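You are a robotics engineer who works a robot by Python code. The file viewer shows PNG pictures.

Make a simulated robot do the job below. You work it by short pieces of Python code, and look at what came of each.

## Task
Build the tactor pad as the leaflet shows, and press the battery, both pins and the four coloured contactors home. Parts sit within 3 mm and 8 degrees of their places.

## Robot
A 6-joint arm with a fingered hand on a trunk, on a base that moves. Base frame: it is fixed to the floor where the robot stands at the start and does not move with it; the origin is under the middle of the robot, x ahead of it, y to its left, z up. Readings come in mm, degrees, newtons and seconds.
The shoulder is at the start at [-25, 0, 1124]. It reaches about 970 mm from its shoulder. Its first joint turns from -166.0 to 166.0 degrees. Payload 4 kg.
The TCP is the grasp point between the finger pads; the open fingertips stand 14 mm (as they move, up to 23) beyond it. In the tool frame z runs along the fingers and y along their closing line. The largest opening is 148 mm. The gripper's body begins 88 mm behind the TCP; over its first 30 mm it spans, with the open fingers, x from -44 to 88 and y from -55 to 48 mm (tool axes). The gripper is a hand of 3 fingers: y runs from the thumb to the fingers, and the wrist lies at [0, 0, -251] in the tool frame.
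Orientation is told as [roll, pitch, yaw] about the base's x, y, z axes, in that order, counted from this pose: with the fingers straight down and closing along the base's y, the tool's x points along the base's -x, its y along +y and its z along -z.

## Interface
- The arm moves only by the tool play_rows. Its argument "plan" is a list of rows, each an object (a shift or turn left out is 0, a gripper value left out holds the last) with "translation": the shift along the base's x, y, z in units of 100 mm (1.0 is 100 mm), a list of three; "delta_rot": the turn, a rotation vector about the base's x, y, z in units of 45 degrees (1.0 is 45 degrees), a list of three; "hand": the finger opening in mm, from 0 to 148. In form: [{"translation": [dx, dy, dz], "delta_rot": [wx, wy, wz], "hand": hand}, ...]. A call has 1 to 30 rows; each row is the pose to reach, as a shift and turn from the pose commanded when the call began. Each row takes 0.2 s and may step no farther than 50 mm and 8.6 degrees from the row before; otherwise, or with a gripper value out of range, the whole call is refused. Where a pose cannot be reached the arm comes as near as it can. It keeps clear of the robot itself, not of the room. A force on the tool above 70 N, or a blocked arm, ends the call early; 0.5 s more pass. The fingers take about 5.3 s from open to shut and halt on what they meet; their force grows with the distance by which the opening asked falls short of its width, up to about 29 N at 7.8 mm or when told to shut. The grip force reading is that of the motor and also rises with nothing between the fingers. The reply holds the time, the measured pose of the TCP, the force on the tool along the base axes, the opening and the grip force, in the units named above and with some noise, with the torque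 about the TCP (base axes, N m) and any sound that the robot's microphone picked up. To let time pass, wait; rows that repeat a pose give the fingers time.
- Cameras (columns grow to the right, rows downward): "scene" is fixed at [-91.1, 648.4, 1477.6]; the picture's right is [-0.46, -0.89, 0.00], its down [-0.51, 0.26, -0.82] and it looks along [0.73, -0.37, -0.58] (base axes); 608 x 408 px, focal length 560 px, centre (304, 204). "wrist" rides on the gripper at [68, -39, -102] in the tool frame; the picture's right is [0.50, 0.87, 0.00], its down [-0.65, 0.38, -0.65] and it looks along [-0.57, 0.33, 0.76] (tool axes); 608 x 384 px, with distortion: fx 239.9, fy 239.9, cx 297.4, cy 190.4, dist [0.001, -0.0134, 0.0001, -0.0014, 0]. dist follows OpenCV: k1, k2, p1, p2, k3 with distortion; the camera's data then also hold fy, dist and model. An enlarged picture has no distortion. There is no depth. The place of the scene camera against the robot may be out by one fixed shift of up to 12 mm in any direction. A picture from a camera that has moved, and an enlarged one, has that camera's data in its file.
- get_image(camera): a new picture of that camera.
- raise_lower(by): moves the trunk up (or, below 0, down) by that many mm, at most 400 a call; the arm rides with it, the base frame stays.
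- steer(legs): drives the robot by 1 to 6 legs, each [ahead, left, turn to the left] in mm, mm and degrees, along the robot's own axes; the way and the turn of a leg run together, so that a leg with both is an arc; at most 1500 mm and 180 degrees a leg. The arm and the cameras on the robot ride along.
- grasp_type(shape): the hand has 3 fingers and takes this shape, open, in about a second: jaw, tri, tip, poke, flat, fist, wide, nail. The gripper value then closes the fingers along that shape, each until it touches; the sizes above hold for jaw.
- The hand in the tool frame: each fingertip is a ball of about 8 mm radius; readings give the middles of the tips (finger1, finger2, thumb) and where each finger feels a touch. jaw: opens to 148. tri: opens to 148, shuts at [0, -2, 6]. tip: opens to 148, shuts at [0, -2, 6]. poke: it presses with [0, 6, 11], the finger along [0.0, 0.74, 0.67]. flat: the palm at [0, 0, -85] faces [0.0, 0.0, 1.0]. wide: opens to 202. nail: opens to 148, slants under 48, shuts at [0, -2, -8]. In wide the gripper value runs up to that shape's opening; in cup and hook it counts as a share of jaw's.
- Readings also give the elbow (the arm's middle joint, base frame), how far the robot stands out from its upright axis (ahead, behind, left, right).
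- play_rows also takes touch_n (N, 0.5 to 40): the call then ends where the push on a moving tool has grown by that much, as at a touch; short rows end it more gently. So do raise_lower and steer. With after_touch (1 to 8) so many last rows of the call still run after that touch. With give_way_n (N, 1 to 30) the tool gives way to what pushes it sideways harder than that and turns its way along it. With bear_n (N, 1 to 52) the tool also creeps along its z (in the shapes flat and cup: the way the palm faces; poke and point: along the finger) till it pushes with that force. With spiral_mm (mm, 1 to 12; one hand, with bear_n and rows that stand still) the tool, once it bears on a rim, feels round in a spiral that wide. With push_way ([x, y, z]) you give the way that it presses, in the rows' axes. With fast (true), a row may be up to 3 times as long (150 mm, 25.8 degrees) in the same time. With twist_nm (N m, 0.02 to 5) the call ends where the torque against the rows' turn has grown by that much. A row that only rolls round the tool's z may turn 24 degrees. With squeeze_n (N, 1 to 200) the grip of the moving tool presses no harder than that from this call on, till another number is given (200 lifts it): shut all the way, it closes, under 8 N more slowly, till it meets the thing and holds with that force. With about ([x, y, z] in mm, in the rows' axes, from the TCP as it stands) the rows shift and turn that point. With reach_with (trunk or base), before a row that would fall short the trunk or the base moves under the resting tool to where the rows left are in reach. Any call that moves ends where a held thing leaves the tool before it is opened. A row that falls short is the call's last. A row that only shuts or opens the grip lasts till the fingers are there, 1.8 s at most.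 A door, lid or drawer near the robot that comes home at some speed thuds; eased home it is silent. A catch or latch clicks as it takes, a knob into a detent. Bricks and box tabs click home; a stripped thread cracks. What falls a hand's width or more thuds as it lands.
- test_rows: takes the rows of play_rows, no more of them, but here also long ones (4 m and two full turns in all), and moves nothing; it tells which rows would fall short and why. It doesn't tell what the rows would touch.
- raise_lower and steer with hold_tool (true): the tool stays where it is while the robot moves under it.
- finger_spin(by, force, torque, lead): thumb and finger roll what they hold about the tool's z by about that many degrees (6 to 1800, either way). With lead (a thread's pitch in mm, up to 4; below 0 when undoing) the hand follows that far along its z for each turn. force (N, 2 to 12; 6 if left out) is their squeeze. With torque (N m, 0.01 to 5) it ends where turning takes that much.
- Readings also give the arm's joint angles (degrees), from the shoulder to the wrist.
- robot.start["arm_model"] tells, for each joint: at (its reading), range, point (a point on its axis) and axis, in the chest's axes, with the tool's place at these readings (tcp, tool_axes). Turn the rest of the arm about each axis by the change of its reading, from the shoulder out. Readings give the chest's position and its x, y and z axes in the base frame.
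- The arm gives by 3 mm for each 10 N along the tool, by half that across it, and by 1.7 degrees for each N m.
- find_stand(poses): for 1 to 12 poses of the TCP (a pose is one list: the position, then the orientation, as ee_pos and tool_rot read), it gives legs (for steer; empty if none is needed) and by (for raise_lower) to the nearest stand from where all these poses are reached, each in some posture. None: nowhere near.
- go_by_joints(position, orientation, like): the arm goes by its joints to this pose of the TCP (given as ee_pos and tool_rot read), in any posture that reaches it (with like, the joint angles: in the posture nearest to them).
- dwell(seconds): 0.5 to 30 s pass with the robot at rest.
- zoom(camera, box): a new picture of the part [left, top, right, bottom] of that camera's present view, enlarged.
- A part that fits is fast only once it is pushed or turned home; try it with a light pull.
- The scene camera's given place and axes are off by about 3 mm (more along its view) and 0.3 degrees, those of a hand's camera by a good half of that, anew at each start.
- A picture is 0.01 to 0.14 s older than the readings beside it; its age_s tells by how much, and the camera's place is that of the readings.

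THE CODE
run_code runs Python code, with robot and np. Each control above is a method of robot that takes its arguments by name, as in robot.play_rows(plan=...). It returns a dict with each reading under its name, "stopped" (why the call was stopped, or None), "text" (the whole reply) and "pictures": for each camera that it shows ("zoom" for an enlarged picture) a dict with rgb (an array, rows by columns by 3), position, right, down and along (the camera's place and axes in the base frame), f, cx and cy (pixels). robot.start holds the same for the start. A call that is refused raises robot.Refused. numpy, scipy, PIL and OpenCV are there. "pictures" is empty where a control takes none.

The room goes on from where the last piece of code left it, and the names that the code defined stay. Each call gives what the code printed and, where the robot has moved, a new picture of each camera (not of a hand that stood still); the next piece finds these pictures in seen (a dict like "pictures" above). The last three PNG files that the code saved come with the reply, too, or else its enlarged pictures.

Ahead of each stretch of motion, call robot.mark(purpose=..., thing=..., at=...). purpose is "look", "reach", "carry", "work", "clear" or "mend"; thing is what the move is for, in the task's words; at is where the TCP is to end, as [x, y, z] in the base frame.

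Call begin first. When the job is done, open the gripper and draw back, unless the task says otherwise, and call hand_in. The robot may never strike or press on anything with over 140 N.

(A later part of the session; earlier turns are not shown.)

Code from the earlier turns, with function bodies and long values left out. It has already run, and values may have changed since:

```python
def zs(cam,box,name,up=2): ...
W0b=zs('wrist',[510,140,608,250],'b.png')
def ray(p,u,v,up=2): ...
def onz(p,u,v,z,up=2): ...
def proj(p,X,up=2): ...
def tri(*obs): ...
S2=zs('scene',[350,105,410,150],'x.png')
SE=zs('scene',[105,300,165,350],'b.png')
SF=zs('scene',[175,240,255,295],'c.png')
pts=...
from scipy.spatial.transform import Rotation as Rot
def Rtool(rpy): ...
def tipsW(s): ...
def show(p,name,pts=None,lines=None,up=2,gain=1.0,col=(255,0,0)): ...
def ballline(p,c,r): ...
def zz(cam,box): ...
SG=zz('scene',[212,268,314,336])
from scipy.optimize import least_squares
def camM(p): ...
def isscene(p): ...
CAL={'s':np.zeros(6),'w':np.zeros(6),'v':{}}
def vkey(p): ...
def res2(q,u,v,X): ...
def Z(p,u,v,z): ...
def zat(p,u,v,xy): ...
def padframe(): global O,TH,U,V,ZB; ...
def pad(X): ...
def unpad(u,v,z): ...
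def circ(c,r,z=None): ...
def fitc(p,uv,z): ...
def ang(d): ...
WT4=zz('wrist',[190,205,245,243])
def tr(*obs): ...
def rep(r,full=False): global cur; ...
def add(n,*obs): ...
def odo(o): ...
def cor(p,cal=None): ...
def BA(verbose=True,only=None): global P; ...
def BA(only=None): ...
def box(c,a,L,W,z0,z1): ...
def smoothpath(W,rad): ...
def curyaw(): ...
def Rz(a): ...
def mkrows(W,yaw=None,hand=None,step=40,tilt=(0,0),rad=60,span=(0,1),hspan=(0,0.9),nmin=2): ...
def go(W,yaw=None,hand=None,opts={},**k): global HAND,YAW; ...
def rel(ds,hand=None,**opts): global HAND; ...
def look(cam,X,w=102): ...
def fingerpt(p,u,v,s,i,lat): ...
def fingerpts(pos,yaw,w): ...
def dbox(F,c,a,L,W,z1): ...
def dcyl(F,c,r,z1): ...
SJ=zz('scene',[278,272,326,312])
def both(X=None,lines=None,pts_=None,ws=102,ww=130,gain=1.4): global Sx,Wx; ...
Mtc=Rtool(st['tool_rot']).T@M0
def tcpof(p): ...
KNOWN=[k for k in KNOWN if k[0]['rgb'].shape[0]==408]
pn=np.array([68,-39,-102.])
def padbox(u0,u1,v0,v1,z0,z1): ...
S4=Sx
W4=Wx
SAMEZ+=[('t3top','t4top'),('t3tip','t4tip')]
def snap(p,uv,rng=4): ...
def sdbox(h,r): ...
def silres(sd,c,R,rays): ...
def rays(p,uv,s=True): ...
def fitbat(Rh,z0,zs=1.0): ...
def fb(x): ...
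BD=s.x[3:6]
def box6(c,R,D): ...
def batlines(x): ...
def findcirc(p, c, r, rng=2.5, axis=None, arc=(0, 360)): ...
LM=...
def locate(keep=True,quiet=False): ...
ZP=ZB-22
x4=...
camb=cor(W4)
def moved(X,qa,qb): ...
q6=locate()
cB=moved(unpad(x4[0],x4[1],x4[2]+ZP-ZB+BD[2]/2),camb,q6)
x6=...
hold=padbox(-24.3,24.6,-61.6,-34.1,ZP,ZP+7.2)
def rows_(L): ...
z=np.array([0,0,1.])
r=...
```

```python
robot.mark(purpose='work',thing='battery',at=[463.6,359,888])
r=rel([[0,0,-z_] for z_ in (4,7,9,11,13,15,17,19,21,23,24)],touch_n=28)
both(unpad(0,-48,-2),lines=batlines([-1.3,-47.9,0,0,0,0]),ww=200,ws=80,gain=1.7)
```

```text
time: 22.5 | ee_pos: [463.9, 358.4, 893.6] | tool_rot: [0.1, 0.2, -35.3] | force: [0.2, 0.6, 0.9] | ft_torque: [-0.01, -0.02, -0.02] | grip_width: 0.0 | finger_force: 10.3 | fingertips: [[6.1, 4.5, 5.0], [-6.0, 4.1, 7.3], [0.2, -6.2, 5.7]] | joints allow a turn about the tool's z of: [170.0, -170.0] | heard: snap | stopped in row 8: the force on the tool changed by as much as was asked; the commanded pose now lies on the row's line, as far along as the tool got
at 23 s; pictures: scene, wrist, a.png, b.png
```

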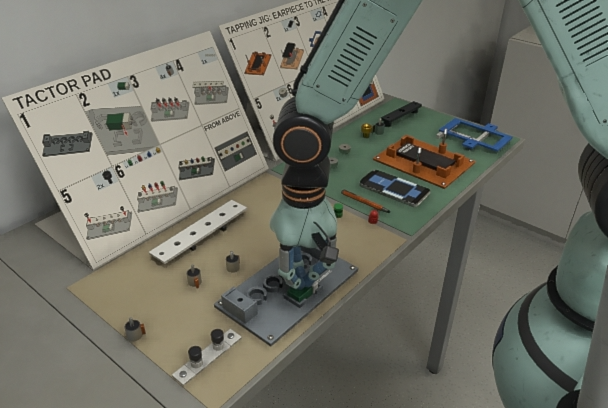

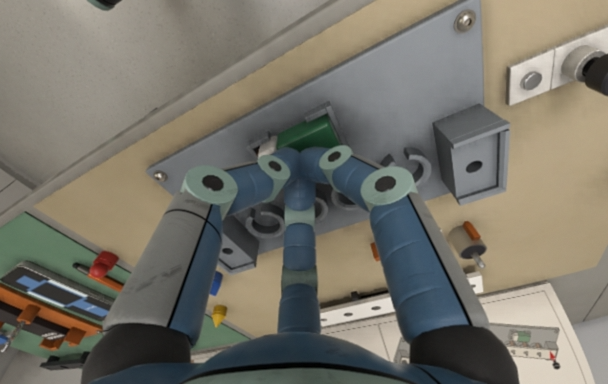

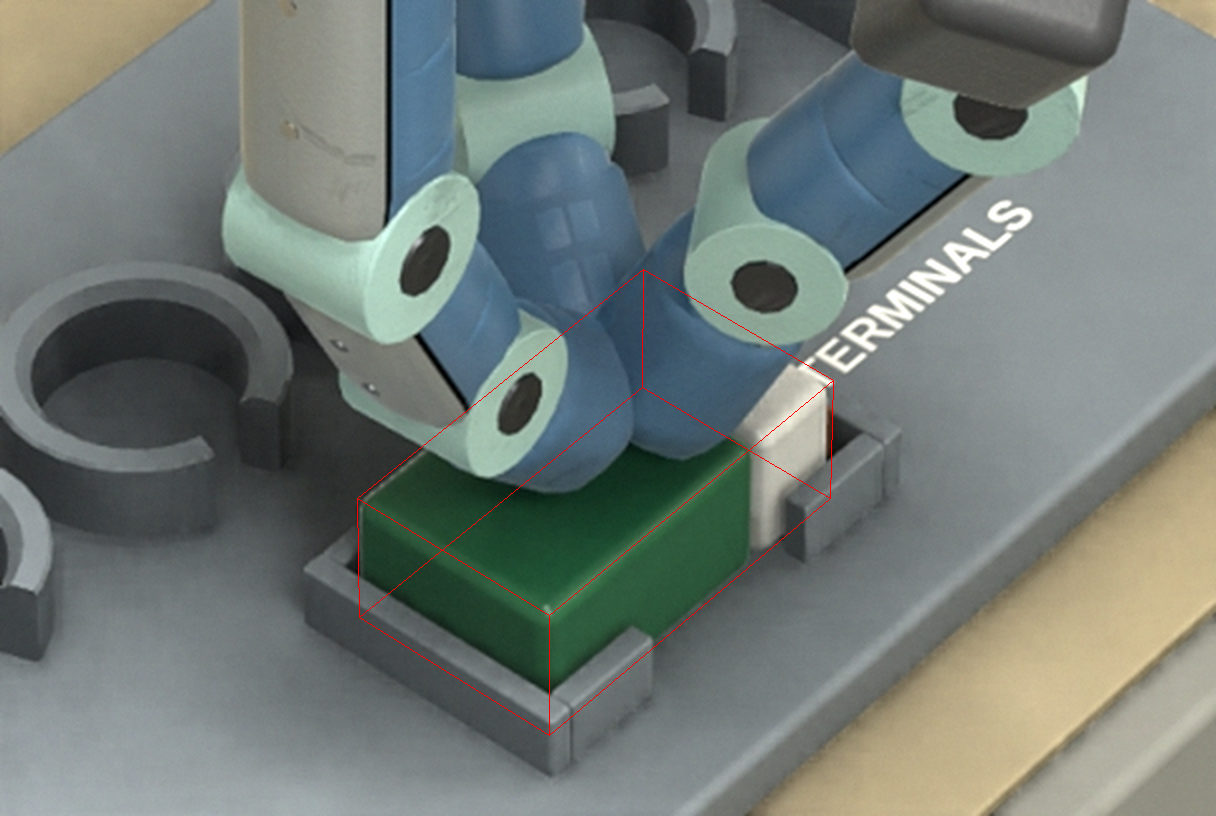

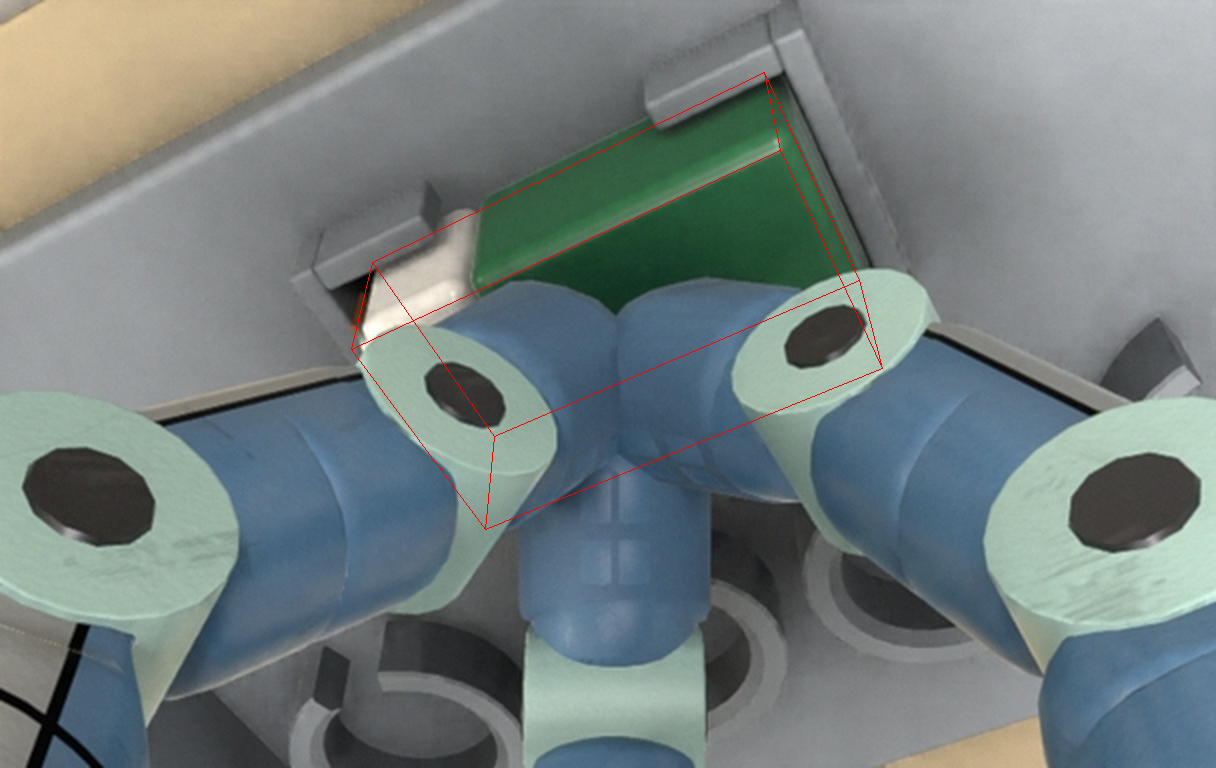

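```python
q7=locate();s7=cur;S7=Sx;W7=Wx
Tt=tipsW(cur)-cur['ee_pos']+q7['tcp']
show(cor(Sx),'a.png',Tt,[ballline(Sx,c,8) for c in Tt],gain=1.7);show(cor(Wx),'b.png',Tt,[ballline(Wx,c,8) for c in Tt],gain=1.7)
R=Rtool(cur['tool_rot'])
for nm,a,b in [('f1 dip',(519,404),(826,337)),('th dip',(765,287),(465,395)),('f1 pip',(425,261),(1135,502)),('th pip',(991,113),(90,497))]:
    X,e=tri((cor(Sx),*a),(cor(Wx),*b));print(nm,R.T@(X-q7['tcp']),e[0])
sq=dict(cur,ee_pos=q7['tcp'])
print([fingerpt(Sx,*uv,sq,0,l) for uv,l in [((519,404),8.7),((425,261),9.5)]],[fingerpt(Sx,*uv,sq,2,l) for uv,l in [((765,287),8.7),((991,113),9.5)]])
```

```text
locate [('holeL', 0.09), ('holeR', 0.09), ('sh5', 0.03), ('sh3', 0.06), ('sh4', 0.02), ('ring3', 0.31)]
n 6 dv [-0.23  1.31  0.84 -0.05 -0.04  0.1 ] tcp [465.56 357.37 892.89] ee [463.9, 358.4, 893.6]
f1 dip [24.28  4.25 -7.79] [0. 0. 0.]
th dip [  8.28 -17.89 -11.5 ] [0. 0. 0.]
f1 pip [ 38.26  11.18 -38.05] [-0. -0. -0.]
th pip [  7.88 -39.45 -36.52] [ 0.   0.1 -0. ]
[array([23.47,  8.26]), array([38.78, 38.26])] [array([17.91, 11.95]), array([39.46, 37.95])]
at 23 s; pictures: a.png, b.png
```

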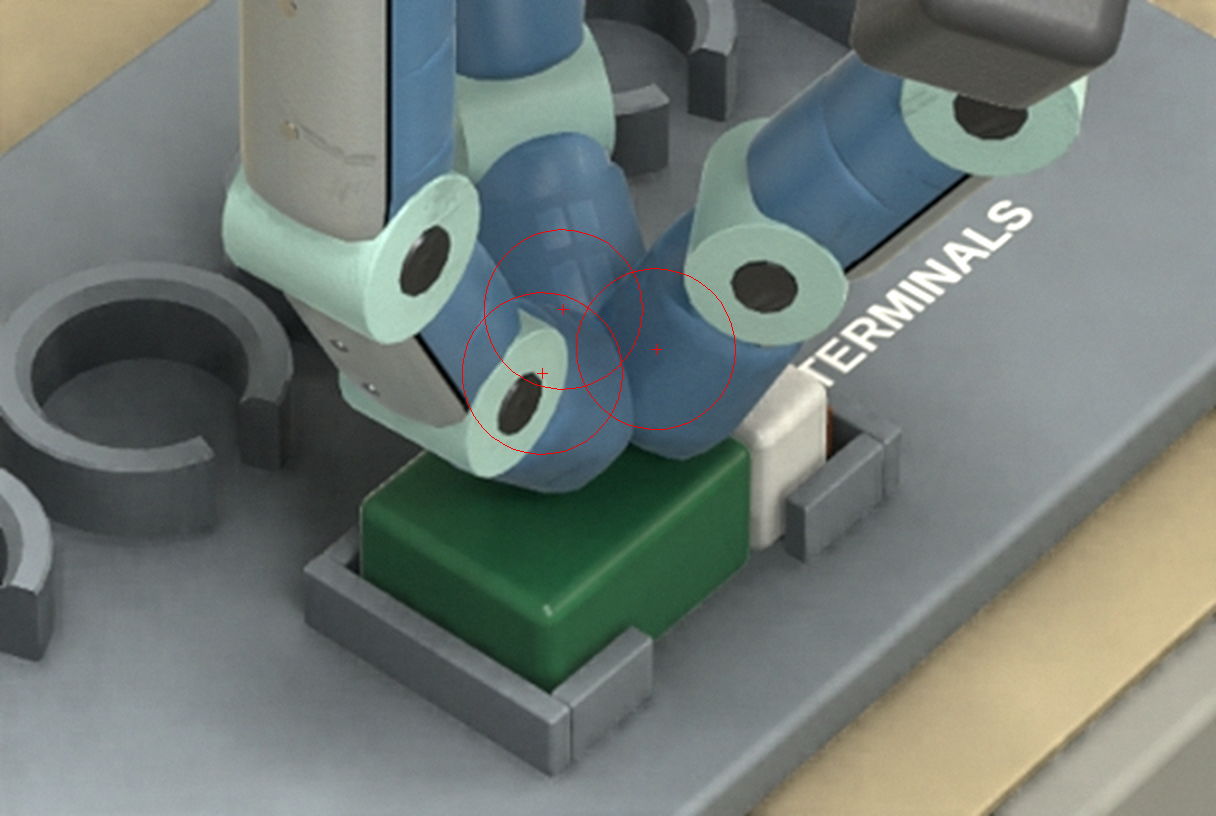

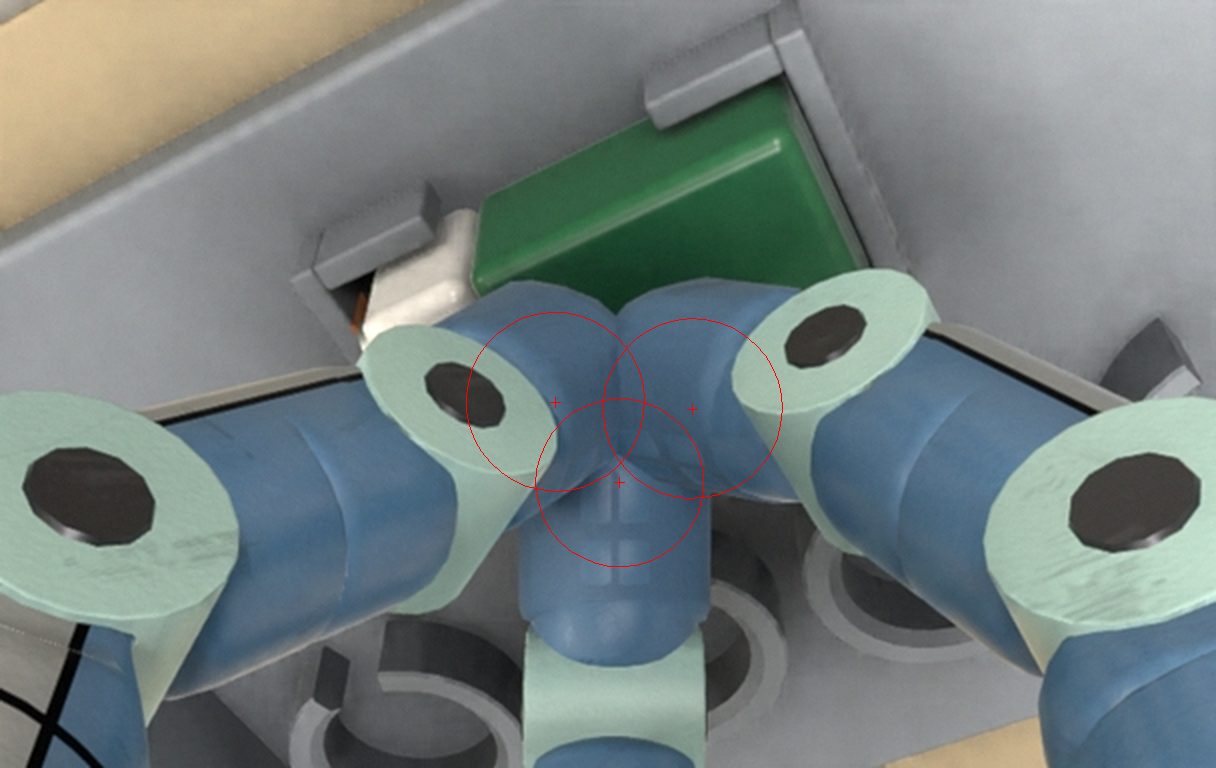

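```python
KNOWN=[k[:4]+(4.0,) for k in KNOWN]
uv,fr,sc=findcirc(SF,Z(SF,289,476.5,P['t3top'][2]),9.5);T2uv=uv
uv,fr,sc=findcirc(SE,Z(SE,564,415,P['t3top'][2]),9.5);T1uv=uv
BA(['holeL','holeR','t3top','t3tip','t4top','t1tip','gold']);ZP=ZB-22;ZR=ZB-12.5
def tcploc(p):
    q=cor(p);Rw=q['M']@Rot.from_rotvec(np.radians(CAL['w'][3:])).as_matrix().T
    return q['position']-Rw@CAL['w'][:3]-Rw@Mtc.T@pn,Rw@Mtc.T
t,R=tcploc(W4)
for nm,a,b in [('f1 dip',(358,492),(1090,258)),('th dip',(855,320),(368,318))]: print(nm,R.T@(tr((S4,*a),(W4,*b))-t))
def sph(Rr,c0):
    f=lambda x:np.linalg.norm(np.cross(x[:3]-Rr[:,0],Rr[:,1]),axis=1)-x[3]
    s=least_squares(f,np.r_[c0,8]);return R.T@(s.x[:3]-t),s.x[3],s.fun
print(sph(np.r_[rays(S4,[(678,400),(695,450),(735,480),(780,494),(825,470)]),rays(W4,[(470,211),(540,236),(580,290),(582,350),(550,400)])],t))
print(sph(np.r_[rays(S4,[(400,575),(450,565),(490,525),(500,470),(470,412)]),rays(W4,[(900,222),(845,245),(813,300),(820,370),(860,420)])],t))
zt=P['t3top'][2]
T1=Z(SE,*T1uv,zt);T2=Z(SF,*T2uv,zt);T3=P['t3top'];T4=P['t4top'];print(T1,T2,T3,T4)
for zb in (zt-20,zt-21,zt-22): print(zb,fitc(SE,[(480,628),(520,665),(580,677),(650,658),(705,620),(731,572)],zb))
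for dz in (3,4,5):
    print(dz,'tab1',[(Z(SE,u,v,zt-dz)-T1)[:2] for u,v in [(749,383),(755,426),(701,439)]],ang(Z(SE,752,404.5,zt-dz)-T1),'tab2',[(Z(SF,u,v,zt-dz)-T2)[:2] for u,v in [(312,601),(360,589)]],ang(Z(SF,336,595,zt-dz)-T2),'tab3',[(Z(SF,u,v,zt-dz)-T3)[:2] for u,v in [(931,218),(969,233)]],ang(Z(SF,950,225.5,zt-dz)-T3),'tab4',ang(Z(S2,490,363,zt-dz)-T4))
c=P['ring1']
for zq in (ZR-1.5,ZR-2,ZP):
    o=[(r_,findcirc(SG,np.r_[c[:2],zq],r_,.4,arc=(-110,50))) for r_ in np.arange(11,13,.1)];r_,b=max(o,key=lambda x:x[1][2]);print(zq,r_,np.array(b[0])-proj(cor(SG),np.r_[c[:2],zq])[0])
print('slot',[pad(Z(SJ,u,v,ZP)) for u,v in [(196,331),(146,319),(111,406)]])
```

```text
cost 32.1 scene [-0.1   4.89 -4.23 -0.01  0.37 -0.12] wrist [-0.74 -0.18  0.28  0.24 -0.1  -0.2 ] odo [ 1.04  0.06 -0.05] 
sd [2.13 1.41 2.46 0.07 0.13 0.1  0.69 0.91 1.03 0.07 0.1  0.11 1.24 1.64 0.12] known [2.43 0.98 1.5  1.37 0.76 0.91 0.5  1.09 1.32]
pad [507.29 375.72 882.03] 22.125040523453983 175.89582722689363
holeR [540.41 294.25 882.  ] [0.23 0.17 0.07 0.04 0.06 0.12 0.06 0.11 0.07]
holeL [474.16 457.19 882.05] [0.3  0.26 0.03 0.16 0.16 0.1  0.02]
t1tip [504.35 610.23 889.03] [0.06 0.64]
t4top [864.9  -52.95 873.98] [0.04 0.04]
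gold [861.5  -13.99 879.79] [0.13 0.12 0.13]
t3top [575.56 430.27 874.01] [0.02 0.14 0.05 0.03]
t3tip [575.65 430.05 888.94] [0.12 0.18]
f1 dip [36.06 10.1  -9.07]
th dip [  8.71 -33.15 -14.19]
(array([76.07, 33.46, 54.62]), np.float64(100.12859485113454), array([-0.26, -2.84, -2.6 , -0.31,  4.48,  2.  , -2.82, -3.16,  0.1 ,  5.42]))
(array([  102.  , -1445.22,   515.99]), np.float64(1534.9216112299134), array([ 3.5 , -1.  , -3.13, -2.01,  3.4 ,  0.15, -0.96, -0.66,  0.72, -0.  ]))
[504.52 610.23 874.01] [572.5  497.27 874.01] [575.56 430.27 874.01] [864.9  -52.95 873.98]
854.0122991277578 (array([503.63, 610.4 , 854.01]), 11.03)
853.0122991277578 (array([504.59, 610.33, 853.01]), 11.05)
852.0122991277578 (array([505.56, 610.27, 852.01]), 11.07)
3 tab1 [array([ -0.67, -15.48]), array([ -5.89, -14.68]), array([ -5.24, -10.11])] -102.3 tab2 [array([-16.25,   3.18]), array([-16.79,  -1.93])] 177.8 tab3 [array([  8.89, -11.26]), array([  4.56, -14.06])] -62.0 tab4 51.5
4 tab1 [array([  0.32, -15.58]), array([ -4.91, -14.77]), array([ -4.25, -10.19])] -98.6 tab2 [array([-15.17,   2.93]), array([-15.71,  -2.18])] 178.6 tab3 [array([ 10.01, -11.64]), array([  5.68, -14.45])] -59.0 tab4 44.1
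5 tab1 [array([  1.31, -15.67]), array([ -3.93, -14.86]), array([ -3.27, -10.27])] -94.9 tab2 [array([-14.09,   2.68]), array([-14.64,  -2.44])] 179.5 tab3 [array([ 11.14, -12.03]), array([  6.8 , -14.84])] -56.3 tab4 37.0
868.0271461256511 11.2 [-0.93 -1.83]
867.5271461256511 11.2 [-1.23 -4.53]
860.0271461256511 11.2 [-0.82 -0.12]
slot [array([-12.88, -14.46, -22.  ]), array([-14.41, -10.64, -22.  ]), array([-23.19, -15.05, -22.  ])]
at 23 s; pictures: none, as the robot has not moved
```

```python
ZT=zt-21
def fingerpts(pos,yaw,w):
    r=w/2+8;out=[]
    prof=np.array([[r,-8],[r+14.5,10],[r+29,40]])
    pr=np.r_[np.linspace(prof[0],prof[1],13),np.linspace(prof[1],prof[2],10)];rad=np.r_[np.linspace(8.3,8.8,13),np.full(10,9.3)]
    for a in (150,30,-90):
        a=np.radians(a+yaw);out.append(np.c_[pos[0]+pr[:,0]*np.cos(a),pos[1]+pr[:,0]*np.sin(a),pos[2]+pr[:,1],rad])
    return np.concatenate(out)
def dblock(F,s): return min(dbox(F,unpad(s*89.6,0,0),TH,48.5,26,ZB),dbox(F,unpad(s*89.6,22.5,0),TH,3.6,26,ZB+4),dbox(F,unpad(s*89.6,-22.5,0),TH,3.6,26,ZB+4))
def dtac(F,c,z): return min(dcyl(F,c,11,z),dcyl(F,c,2.6,z+15))
g=np.r_[P['ring0'][:2],ZP+24.5]
print('delta: block(w=20,27), neighbour(w=20,27)')
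for dl in (-25,-20,-15,-10,0,10,15,20,25):
    yw=TH-30+dl
    print(dl,[dblock(fingerpts(g,yw,w),-1) for w in (20,27)],[dtac(fingerpts(g,yw,w),P['ring1'],ZP+21) for w in (20,27)],'tab',dbox(fingerpts(g,yw,20),g-13*V,TH,4.8,5.2,ZP+17),'raised3',[dblock(fingerpts(g+[0,0,4],yw,w),-1) for w in (20,27)])
bc1=tr((S2,778,286),(WT4,186,364));bc2=tr((S2,624,223),(WT4,196,519));ba=ang(bc2-bc1);bm=(bc1+bc2)/2+50*np.array([np.sin(np.radians(ba)),-np.cos(np.radians(ba)),0])
for dl in (-25,-20,-15,-10,0,10,15,20):
    yw=44-210+120+dl;g=T4+[0,0,3.5]
    print('T4',dl,yw,[(dcyl(fingerpts(g,yw,w),P['gold'],13,P['gold'][2]),dbox(fingerpts(g,yw,w),bm,ba,26,100,bc1[2])) for w in (20,28,32)])
```

```text
delta: block(w=20,27), neighbour(w=20,27)
-25 [-7.9, -8.4] [10.1, 10.2] tab -0.6 raised3 [-5.4, -8.1]
-20 [-7.8, -8.4] [8.2, 8.2] tab 0.7 raised3 [-5.2, -7.8]
-15 [-7.5, -8.4] [6.2, 6.0] tab 1.8 raised3 [-4.9, -7.4]
-10 [-7.0, -8.4] [4.2, 3.8] tab 2.9 raised3 [-4.5, -6.8]
0 [-5.6, -8.0] [0.4, -0.7] tab 4.8 raised3 [-3.3, -5.7]
10 [-4.5, -6.9] [-2.9, -4.8] tab 2.9 raised3 [-1.9, -4.5]
15 [-4.3, -6.6] [-4.1, -6.3] tab 1.8 raised3 [-1.8, -4.4]
20 [-3.0, -4.8] [-5.1, -7.4] tab 0.7 raised3 [-0.9, -3.0]
25 [-1.2, -2.9] [-7.3, -8.7] tab -0.6 raised3 [0.5, -1.3]
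T4 -25 -71 [(-6.3, 2.0), (-8.4, -0.8), (-8.6, -2.1)]
T4 -20 -66 [(-7.5, 3.1), (-8.6, 0.4), (-8.6, -0.9)]
T4 -15 -61 [(-8.4, 4.3), (-8.6, 1.8), (-8.6, 0.6)]
T4 -10 -56 [(-8.4, 5.8), (-8.6, 3.4), (-8.6, 2.3)]
T4 0 -46 [(-7.9, 9.1), (-8.6, 7.4), (-8.6, 6.6)]
T4 10 -36 [(-5.4, 13.1), (-7.3, 12.1), (-8.0, 11.7)]
T4 15 -31 [(-3.5, 12.7), (-4.8, 12.7), (-5.3, 12.8)]
T4 20 -26 [(-1.4, 10.7), (-2.3, 10.6), (-2.5, 10.6)]
at 23 s; pictures: none, as the robot has not moved
```

```python
add('t2top',(SF,*T2uv));add('t1top',(SE,*T1uv),(W0b,*findcirc(W0b,T1,9.5,1.5)[0]))
Wt=look('wrist',T2);uv,fr,sc=findcirc(Wt,T2,9.5);add('t2top',(Wt,*uv));print(fr,tr(*pts['t2top']),T2,tr(*pts['t1top']),T1)
SAMEZ+=[('t1top','t3top'),('t2top','t3top')]
P['t1top']=T1;P['t2top']=T2;LM.update(t1top=9.5,t2top=9.5,t4top=9.5)
gT=T2+[0,0,17.5]
c0=np.array(cur['ee_pos'])
robot.mark(purpose='reach',thing='tactor',at=gT.tolist())
r=go([c0+[0,0,55],np.r_[gT[:2],c0[2]+62],gT+[0,0,19]],yaw=-31,hand=18,rad=40,hspan=(0.15,0.9))
q=locate();print(gT-q['tcp'])
both(T2+[0,0,5],lines=[circ(T2,11)],ww=130,ws=70)
```

```text
0.9027777777777778 [572.4  497.29 874.16] [572.5  497.27 874.01] [504.31 610.28 874.36] [504.52 610.23 874.01]
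9 rows; err [ 0.9   1.03 -0.41]
time: 24.7 | ee_pos: [573.4, 498.3, 910.1] | tool_rot: [-0.1, 0.0, -31.1] | force: [0.5, 0.1, -0.2] | ft_torque: [-0.02, -0.02, 0.06] | grip_width: 19.1 | finger_force: 0.0 | fingertips: [[15.3, 9.8, 6.0], [-15.2, 9.0, 5.8], [-0.3, -16.7, 5.1]] | joints allow a turn about the tool's z of: [170.0, -160.0]
locate [('t3top', 0.15), ('sh0', 0.07), ('sh2', 0.04), ('sh3', 0.03), ('sh4', 0.18), ('t2top', 0.02)]
n 6 dv [ 0.52 -1.07  0.43  0.03 -0.06  0.1 ] tcp [574.48 497.32 910.82] ee [573.4, 498.3, 910.1]
[ -1.98  -0.05 -19.31]
at 25 s; pictures: scene, wrist, a.png, b.png
```

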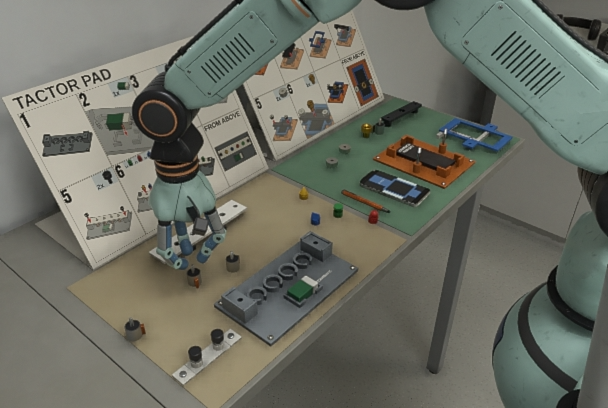

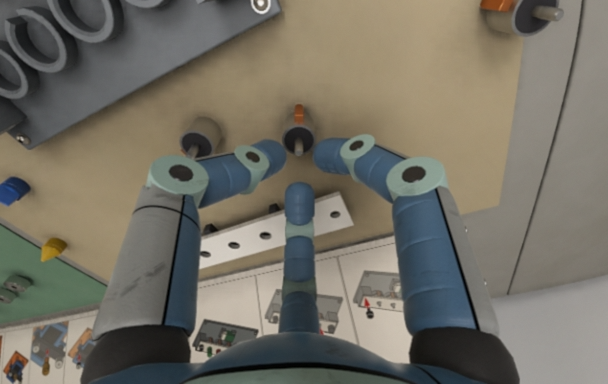

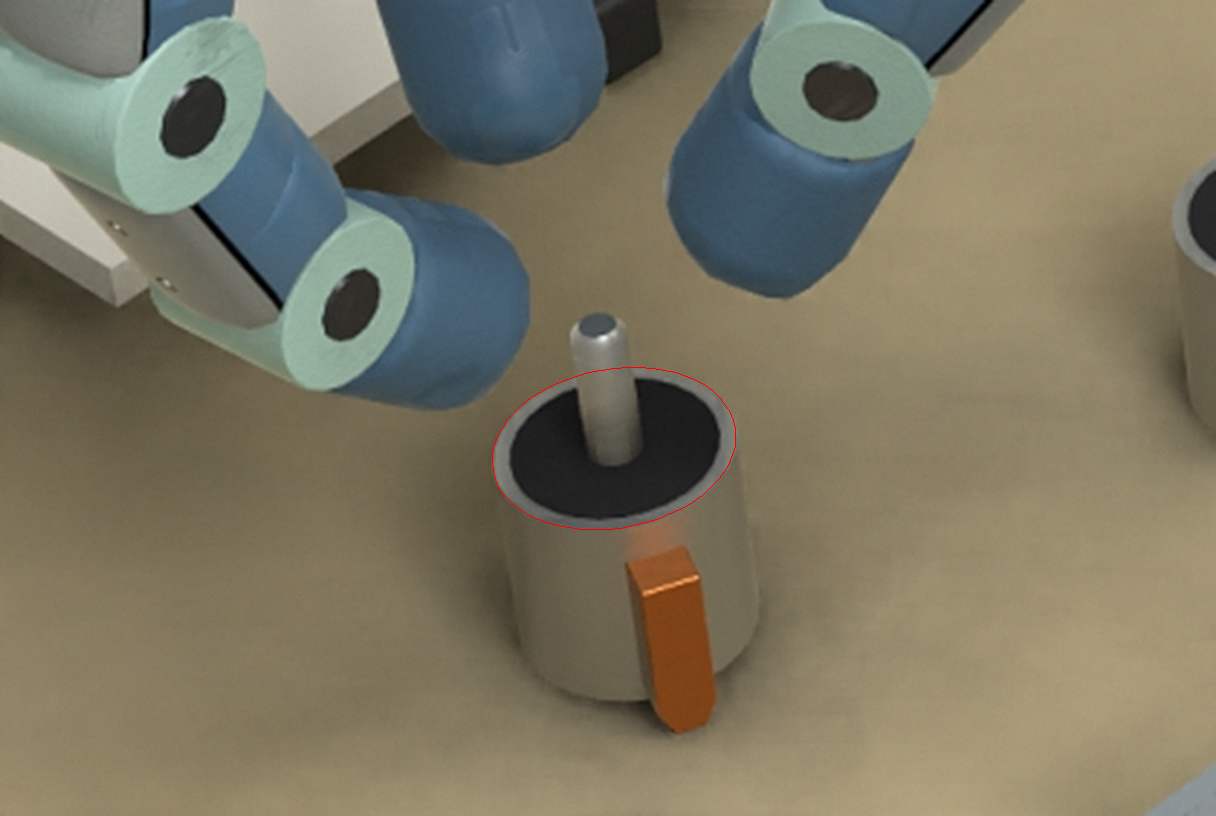

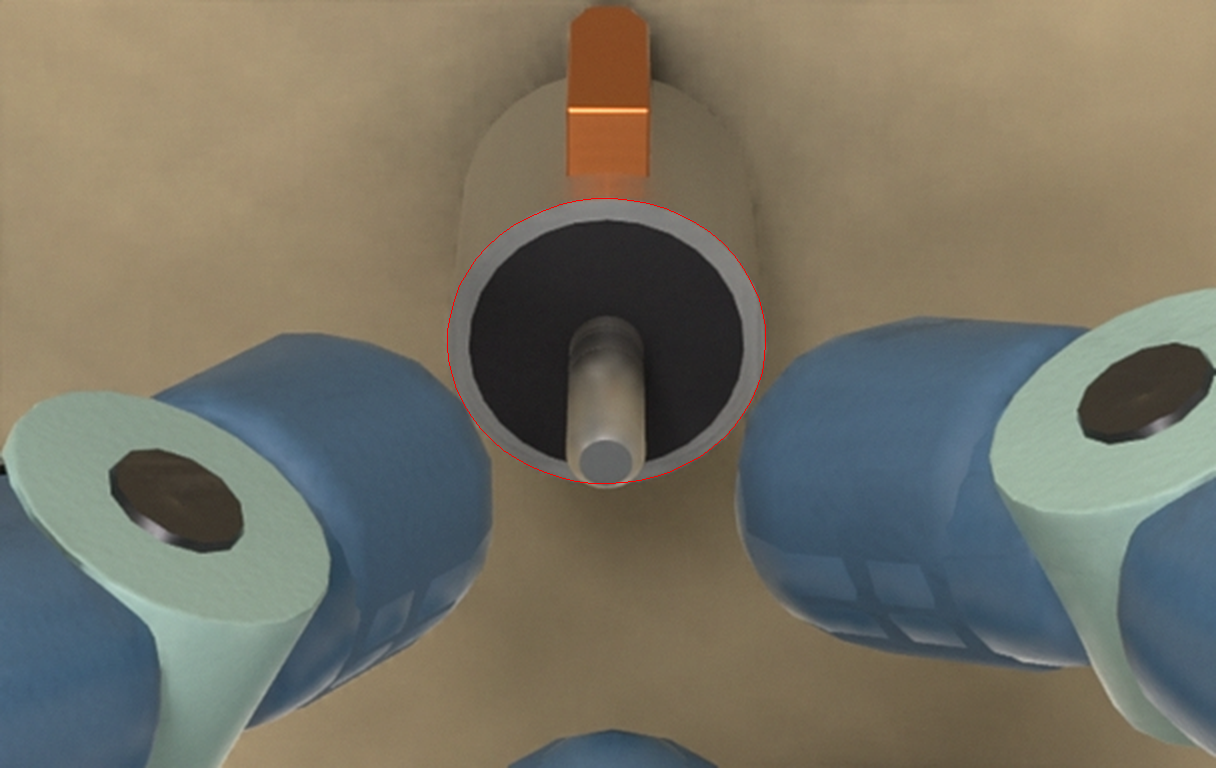

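```python
t,R=tcploc(Wx)
for nm,a,b in [('f1 dip',(351,305),(1145,392)),('th dip',(840,91),(177,501))]: print(nm,R.T@(tr((Sx,*a),(Wx,*b))-t))
def down(d,hand=None,**o):
    d=np.array(d);L=[[*(d[:2]*a),d[2]*b] for a,b in ((.7,.25),(1,.6),(1,.87),(1,1))]
    return rel(L,hand=hand,**o)
r=down(gT-q['tcp'],hand=13)
q=locate();print(gT-q['tcp'])
both(T2+[0,0,5],lines=[circ(T2,11)],ww=130,ws=70)
```

```text
f1 dip [33.88  9.68 -8.09]
th dip [  8.3  -28.09 -12.82]
time: 26.0 | ee_pos: [570.0, 497.7, 891.0] | tool_rot: [0.0, 0.0, -31.1] | force: [-0.1, 0.0, 0.8] | ft_torque: [-0.01, -0.03, 0.02] | grip_width: 12.3 | finger_force: 0.1 | fingertips: [[10.3, 6.0, 5.4], [-10.9, 6.1, 4.7], [0.0, -13.0, 4.5]] | joints allow a turn about the tool's z of: [170.0, -160.0]
locate [('sh0', 0.07), ('sh2', 0.06), ('sh3', 0.03)]
n 3 dv [-0.58 -1.   -1.01  0.02 -0.05  0.01] tcp [569.82 497.05 890.68] ee [570.0, 497.7, 891.0]
[2.68 0.22 0.83]
at 26 s; pictures: scene, wrist, a.png, b.png
```

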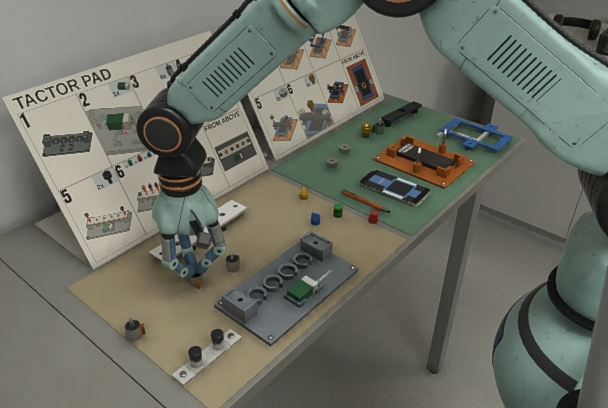

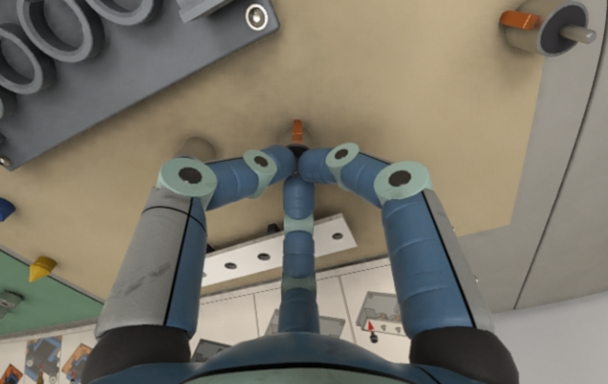

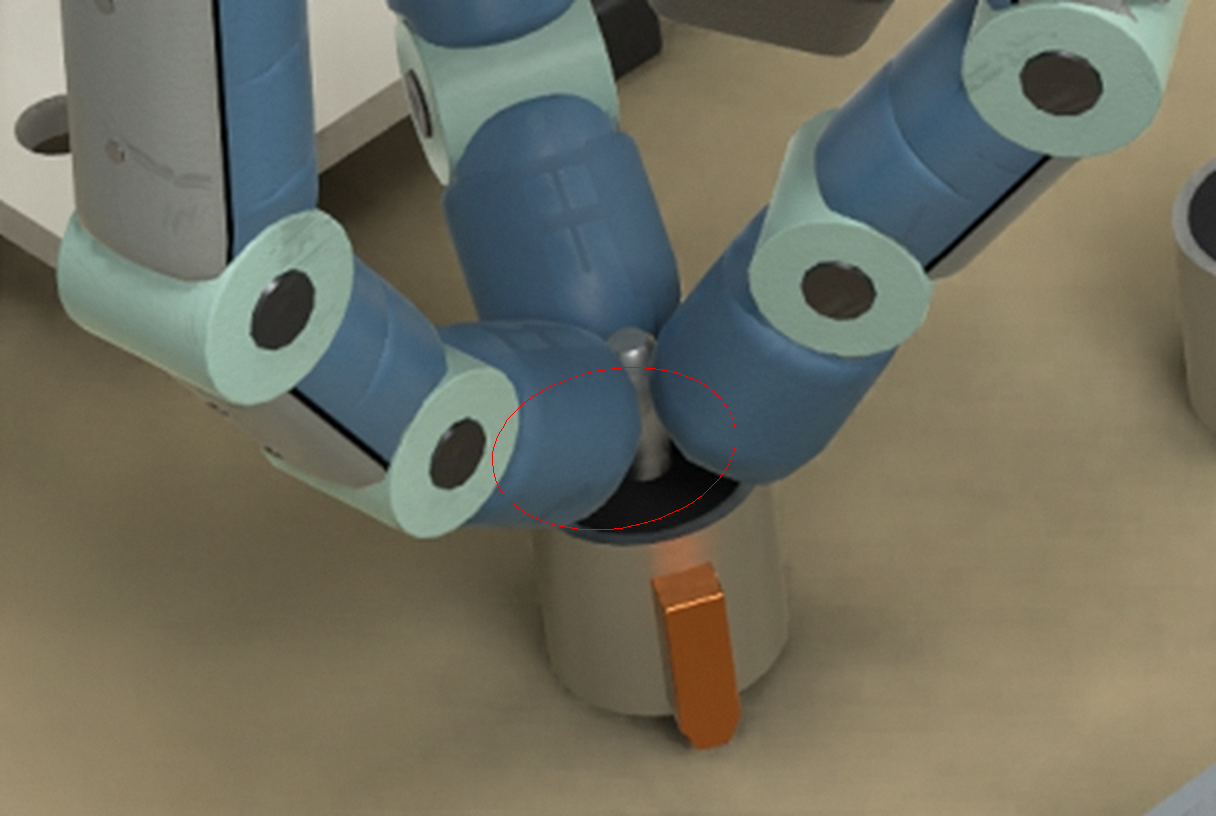

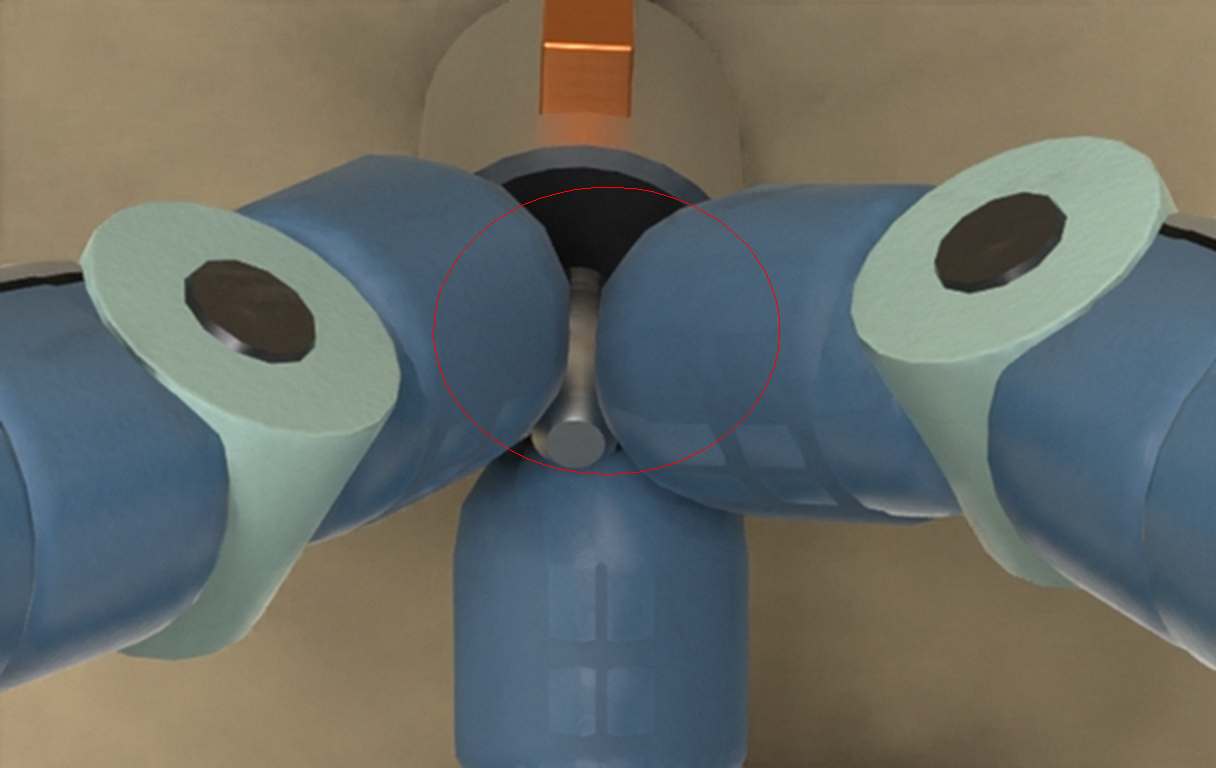

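```python
LM.pop('t2top')
r=rel([[0,0,0]],hand=0,squeeze_n=12)
both(T2+[-2,-1,-2],lines=[circ(T2,11)],ww=130,ws=70)
```

```text
time: 27.1 | ee_pos: [569.8, 497.6, 890.8] | tool_rot: [0.0, 0.0, -31.1] | force: [0.0, 0.6, 0.7] | mean force: [-0.01, 0.09, 0.07] | ft_torque: [0.02, 0.02, -0.02] | grip_width: 1.1 | finger_force: 12.0 | fingertips: [[8.3, 4.5, 6.3], [-6.5, 4.0, 6.5], [-0.3, -6.2, 4.9]] | touch: [[2.7, 2.5, 5.9], [-1.1, 2.0, 6.5], [1.1, -0.2, 4.9]] | joints allow a turn about the tool's z of: [170.0, -160.0]
at 27 s; pictures: scene, wrist, a.png, b.png
```

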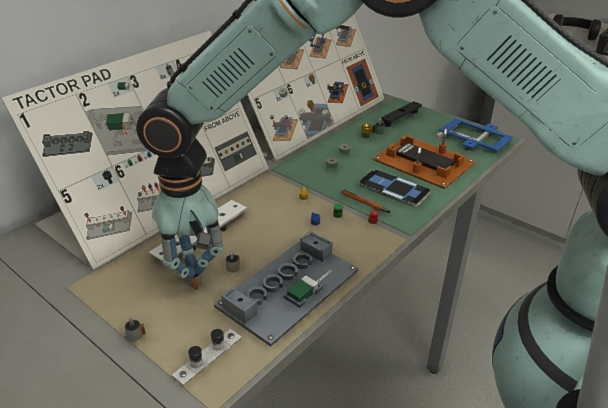

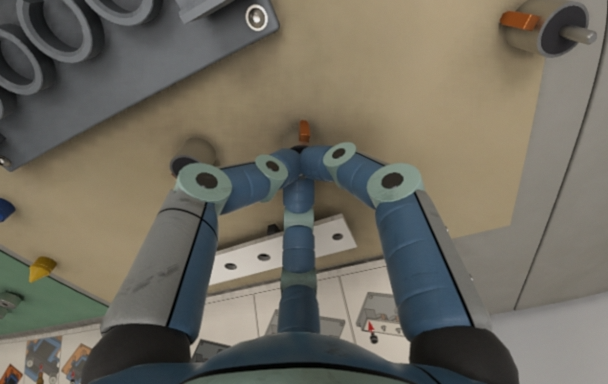

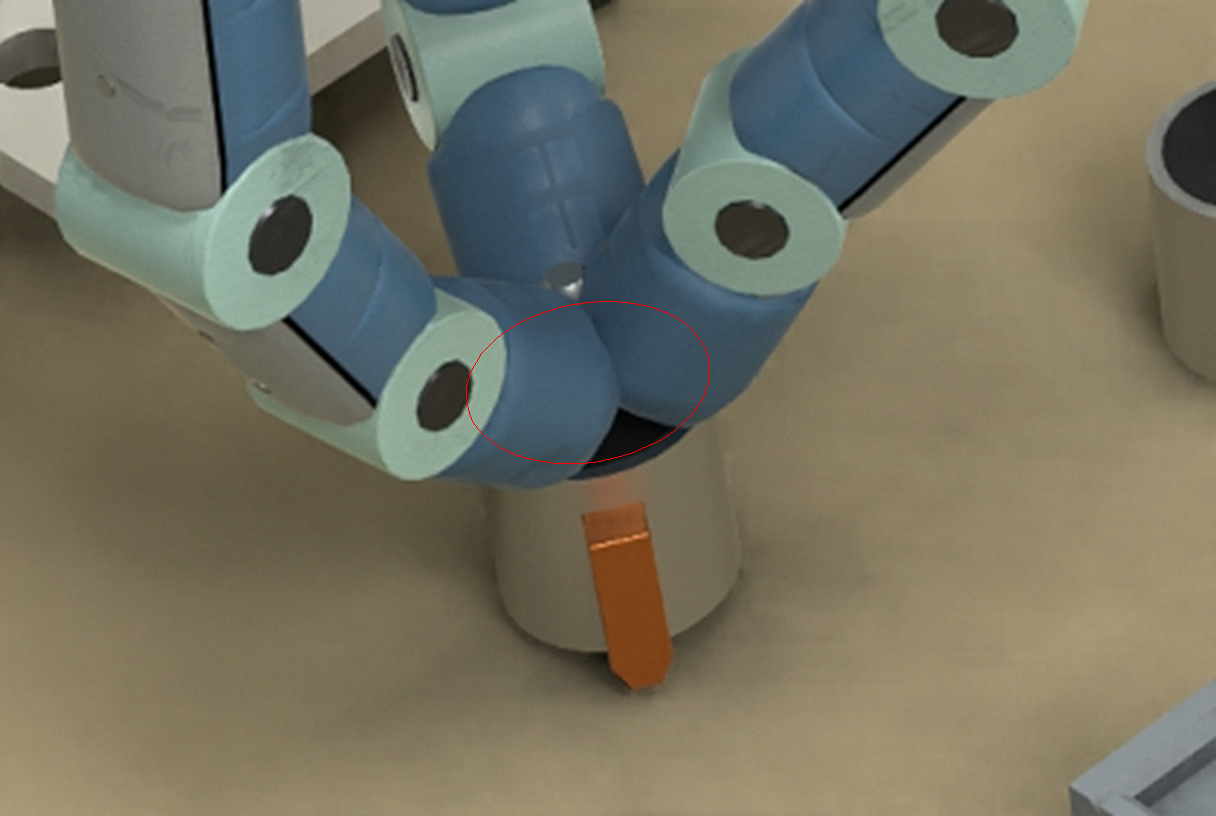

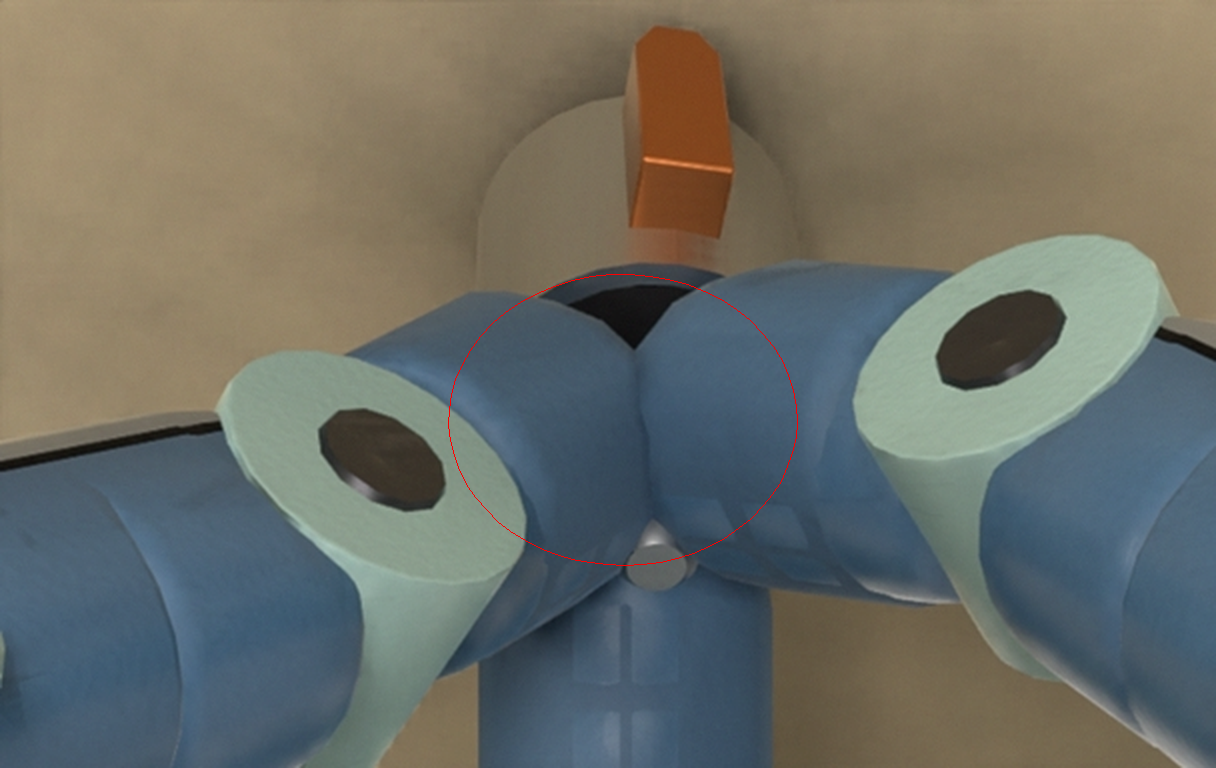

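```python
q=locate()
TM={'tip':[0,0,36],'oL':[15.4,2.6,17],'oR':[15.4,-2.6,17],'iL':[10.7,2.6,17],'iR':[10.7,-2.6,17],'bL':[15.4,1.4,0],'bR':[15.4,-1.4,0]}
def sdcyl(r,z0,z1):
    def f(X):
        q=np.stack([np.linalg.norm(X[...,:2],axis=-1)-r,np.abs(X[...,2]-(z0+z1)/2)-(z1-z0)/2],-1);return np.linalg.norm(np.maximum(q,0),axis=-1)+np.minimum(q.max(-1),0)
    return f
def poseR(x): return Rot.from_rotvec(np.radians([x[3],x[4],0]))*Rz(x[5])
def circres(c,R,rr,r,z):
    o=(rr[:,0]-c)@R;d=rr[:,1]@R;X=o+d*((z-o[:,2])/d[:,2])[:,None];return (np.linalg.norm(X[:,:2],axis=1)-r)*.85
def fitobj(M,x0,pobs,cobs=(),sobs=(),zs=2.0,quiet=False):
    cr=[(rays(p,uv),r_,z_) for p,uv,r_,z_ in cobs];sr=[(rays(p,uv),sd) for p,uv,sd in sobs];po=[(cor(p),n,uv) for p,D in pobs for n,uv in D.items()];x0=np.array(x0,float)
    def f(dx):
        x=x0+dx-1;R=poseR(x).as_matrix()
        return np.concatenate([res2(p,*uv,x[:3]+R@M[n]) for p,n,uv in po]+[circres(x[:3],R,*c) for c in cr]+[silres(sd,x[:3],R,rr) for rr,sd in sr]+[(dx-1)*.12/np.array([20,20,zs,10,10,90])])/.12
    s=least_squares(f,np.ones(6),diff_step=1e-3,loss='soft_l1');x=x0+s.x-1
    if not quiet: print('pose',x,'sd',np.sqrt(np.diag(np.linalg.inv(s.jac.T@s.jac))),'maxres',round(np.abs(s.fun).max()*.12,2))
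    return x
def taclines(x):
    R=poseR(x).as_matrix();return [L@R.T+x[:3] for L in [circ([0,0,0],11),circ([0,0,21],11),circ([0,0,36],1.7),np.array([TM[k] for k in('iL','oL','bL','bR','oR','iR','oR','oL')])]]
xt=fitobj(TM,[570,497,ZT+.5,0,0,170],[(Sx,dict(tip=(564,274),oL=(649,536),oR=(591,548),iL=(643,501),iR=(583,515),bL=(662,683),bR=(632,690))),(Wx,dict(tip=(657,567),oL=(644,158),oR=(733,169),iL=(630,226),iR=(720,238),bL=(657,26),bR=(698,32)))],
   [(Sx,[(520,621),(560,646),(595,652),(690,627),(725,594)],11,0),(Wx,[(500,165),(550,117),(605,98),(750,137),(780,175)],11,0),(Wx,[(600,296),(640,286),(680,287)],9.5,21)])
show(cor(Sx),'a.png',None,taclines(xt),gain=1.4);show(cor(Wx),'b.png',None,taclines(xt),gain=1.4)
```

```text
locate [('sh0', 0.08), ('sh2', 0.06), ('sh3', 0.02)]
n 3 dv [-0.47 -1.14 -0.87  0.02 -0.04 -0.01] tcp [569.58 497.04 890.36] ee [569.8, 497.6, 890.8]
pose [568.95 497.63 853.81  -1.67   1.34 170.05] sd [0.13 0.09 0.15 0.19 0.24 0.31] maxres 0.63
at 27 s; pictures: a.png, b.png
```

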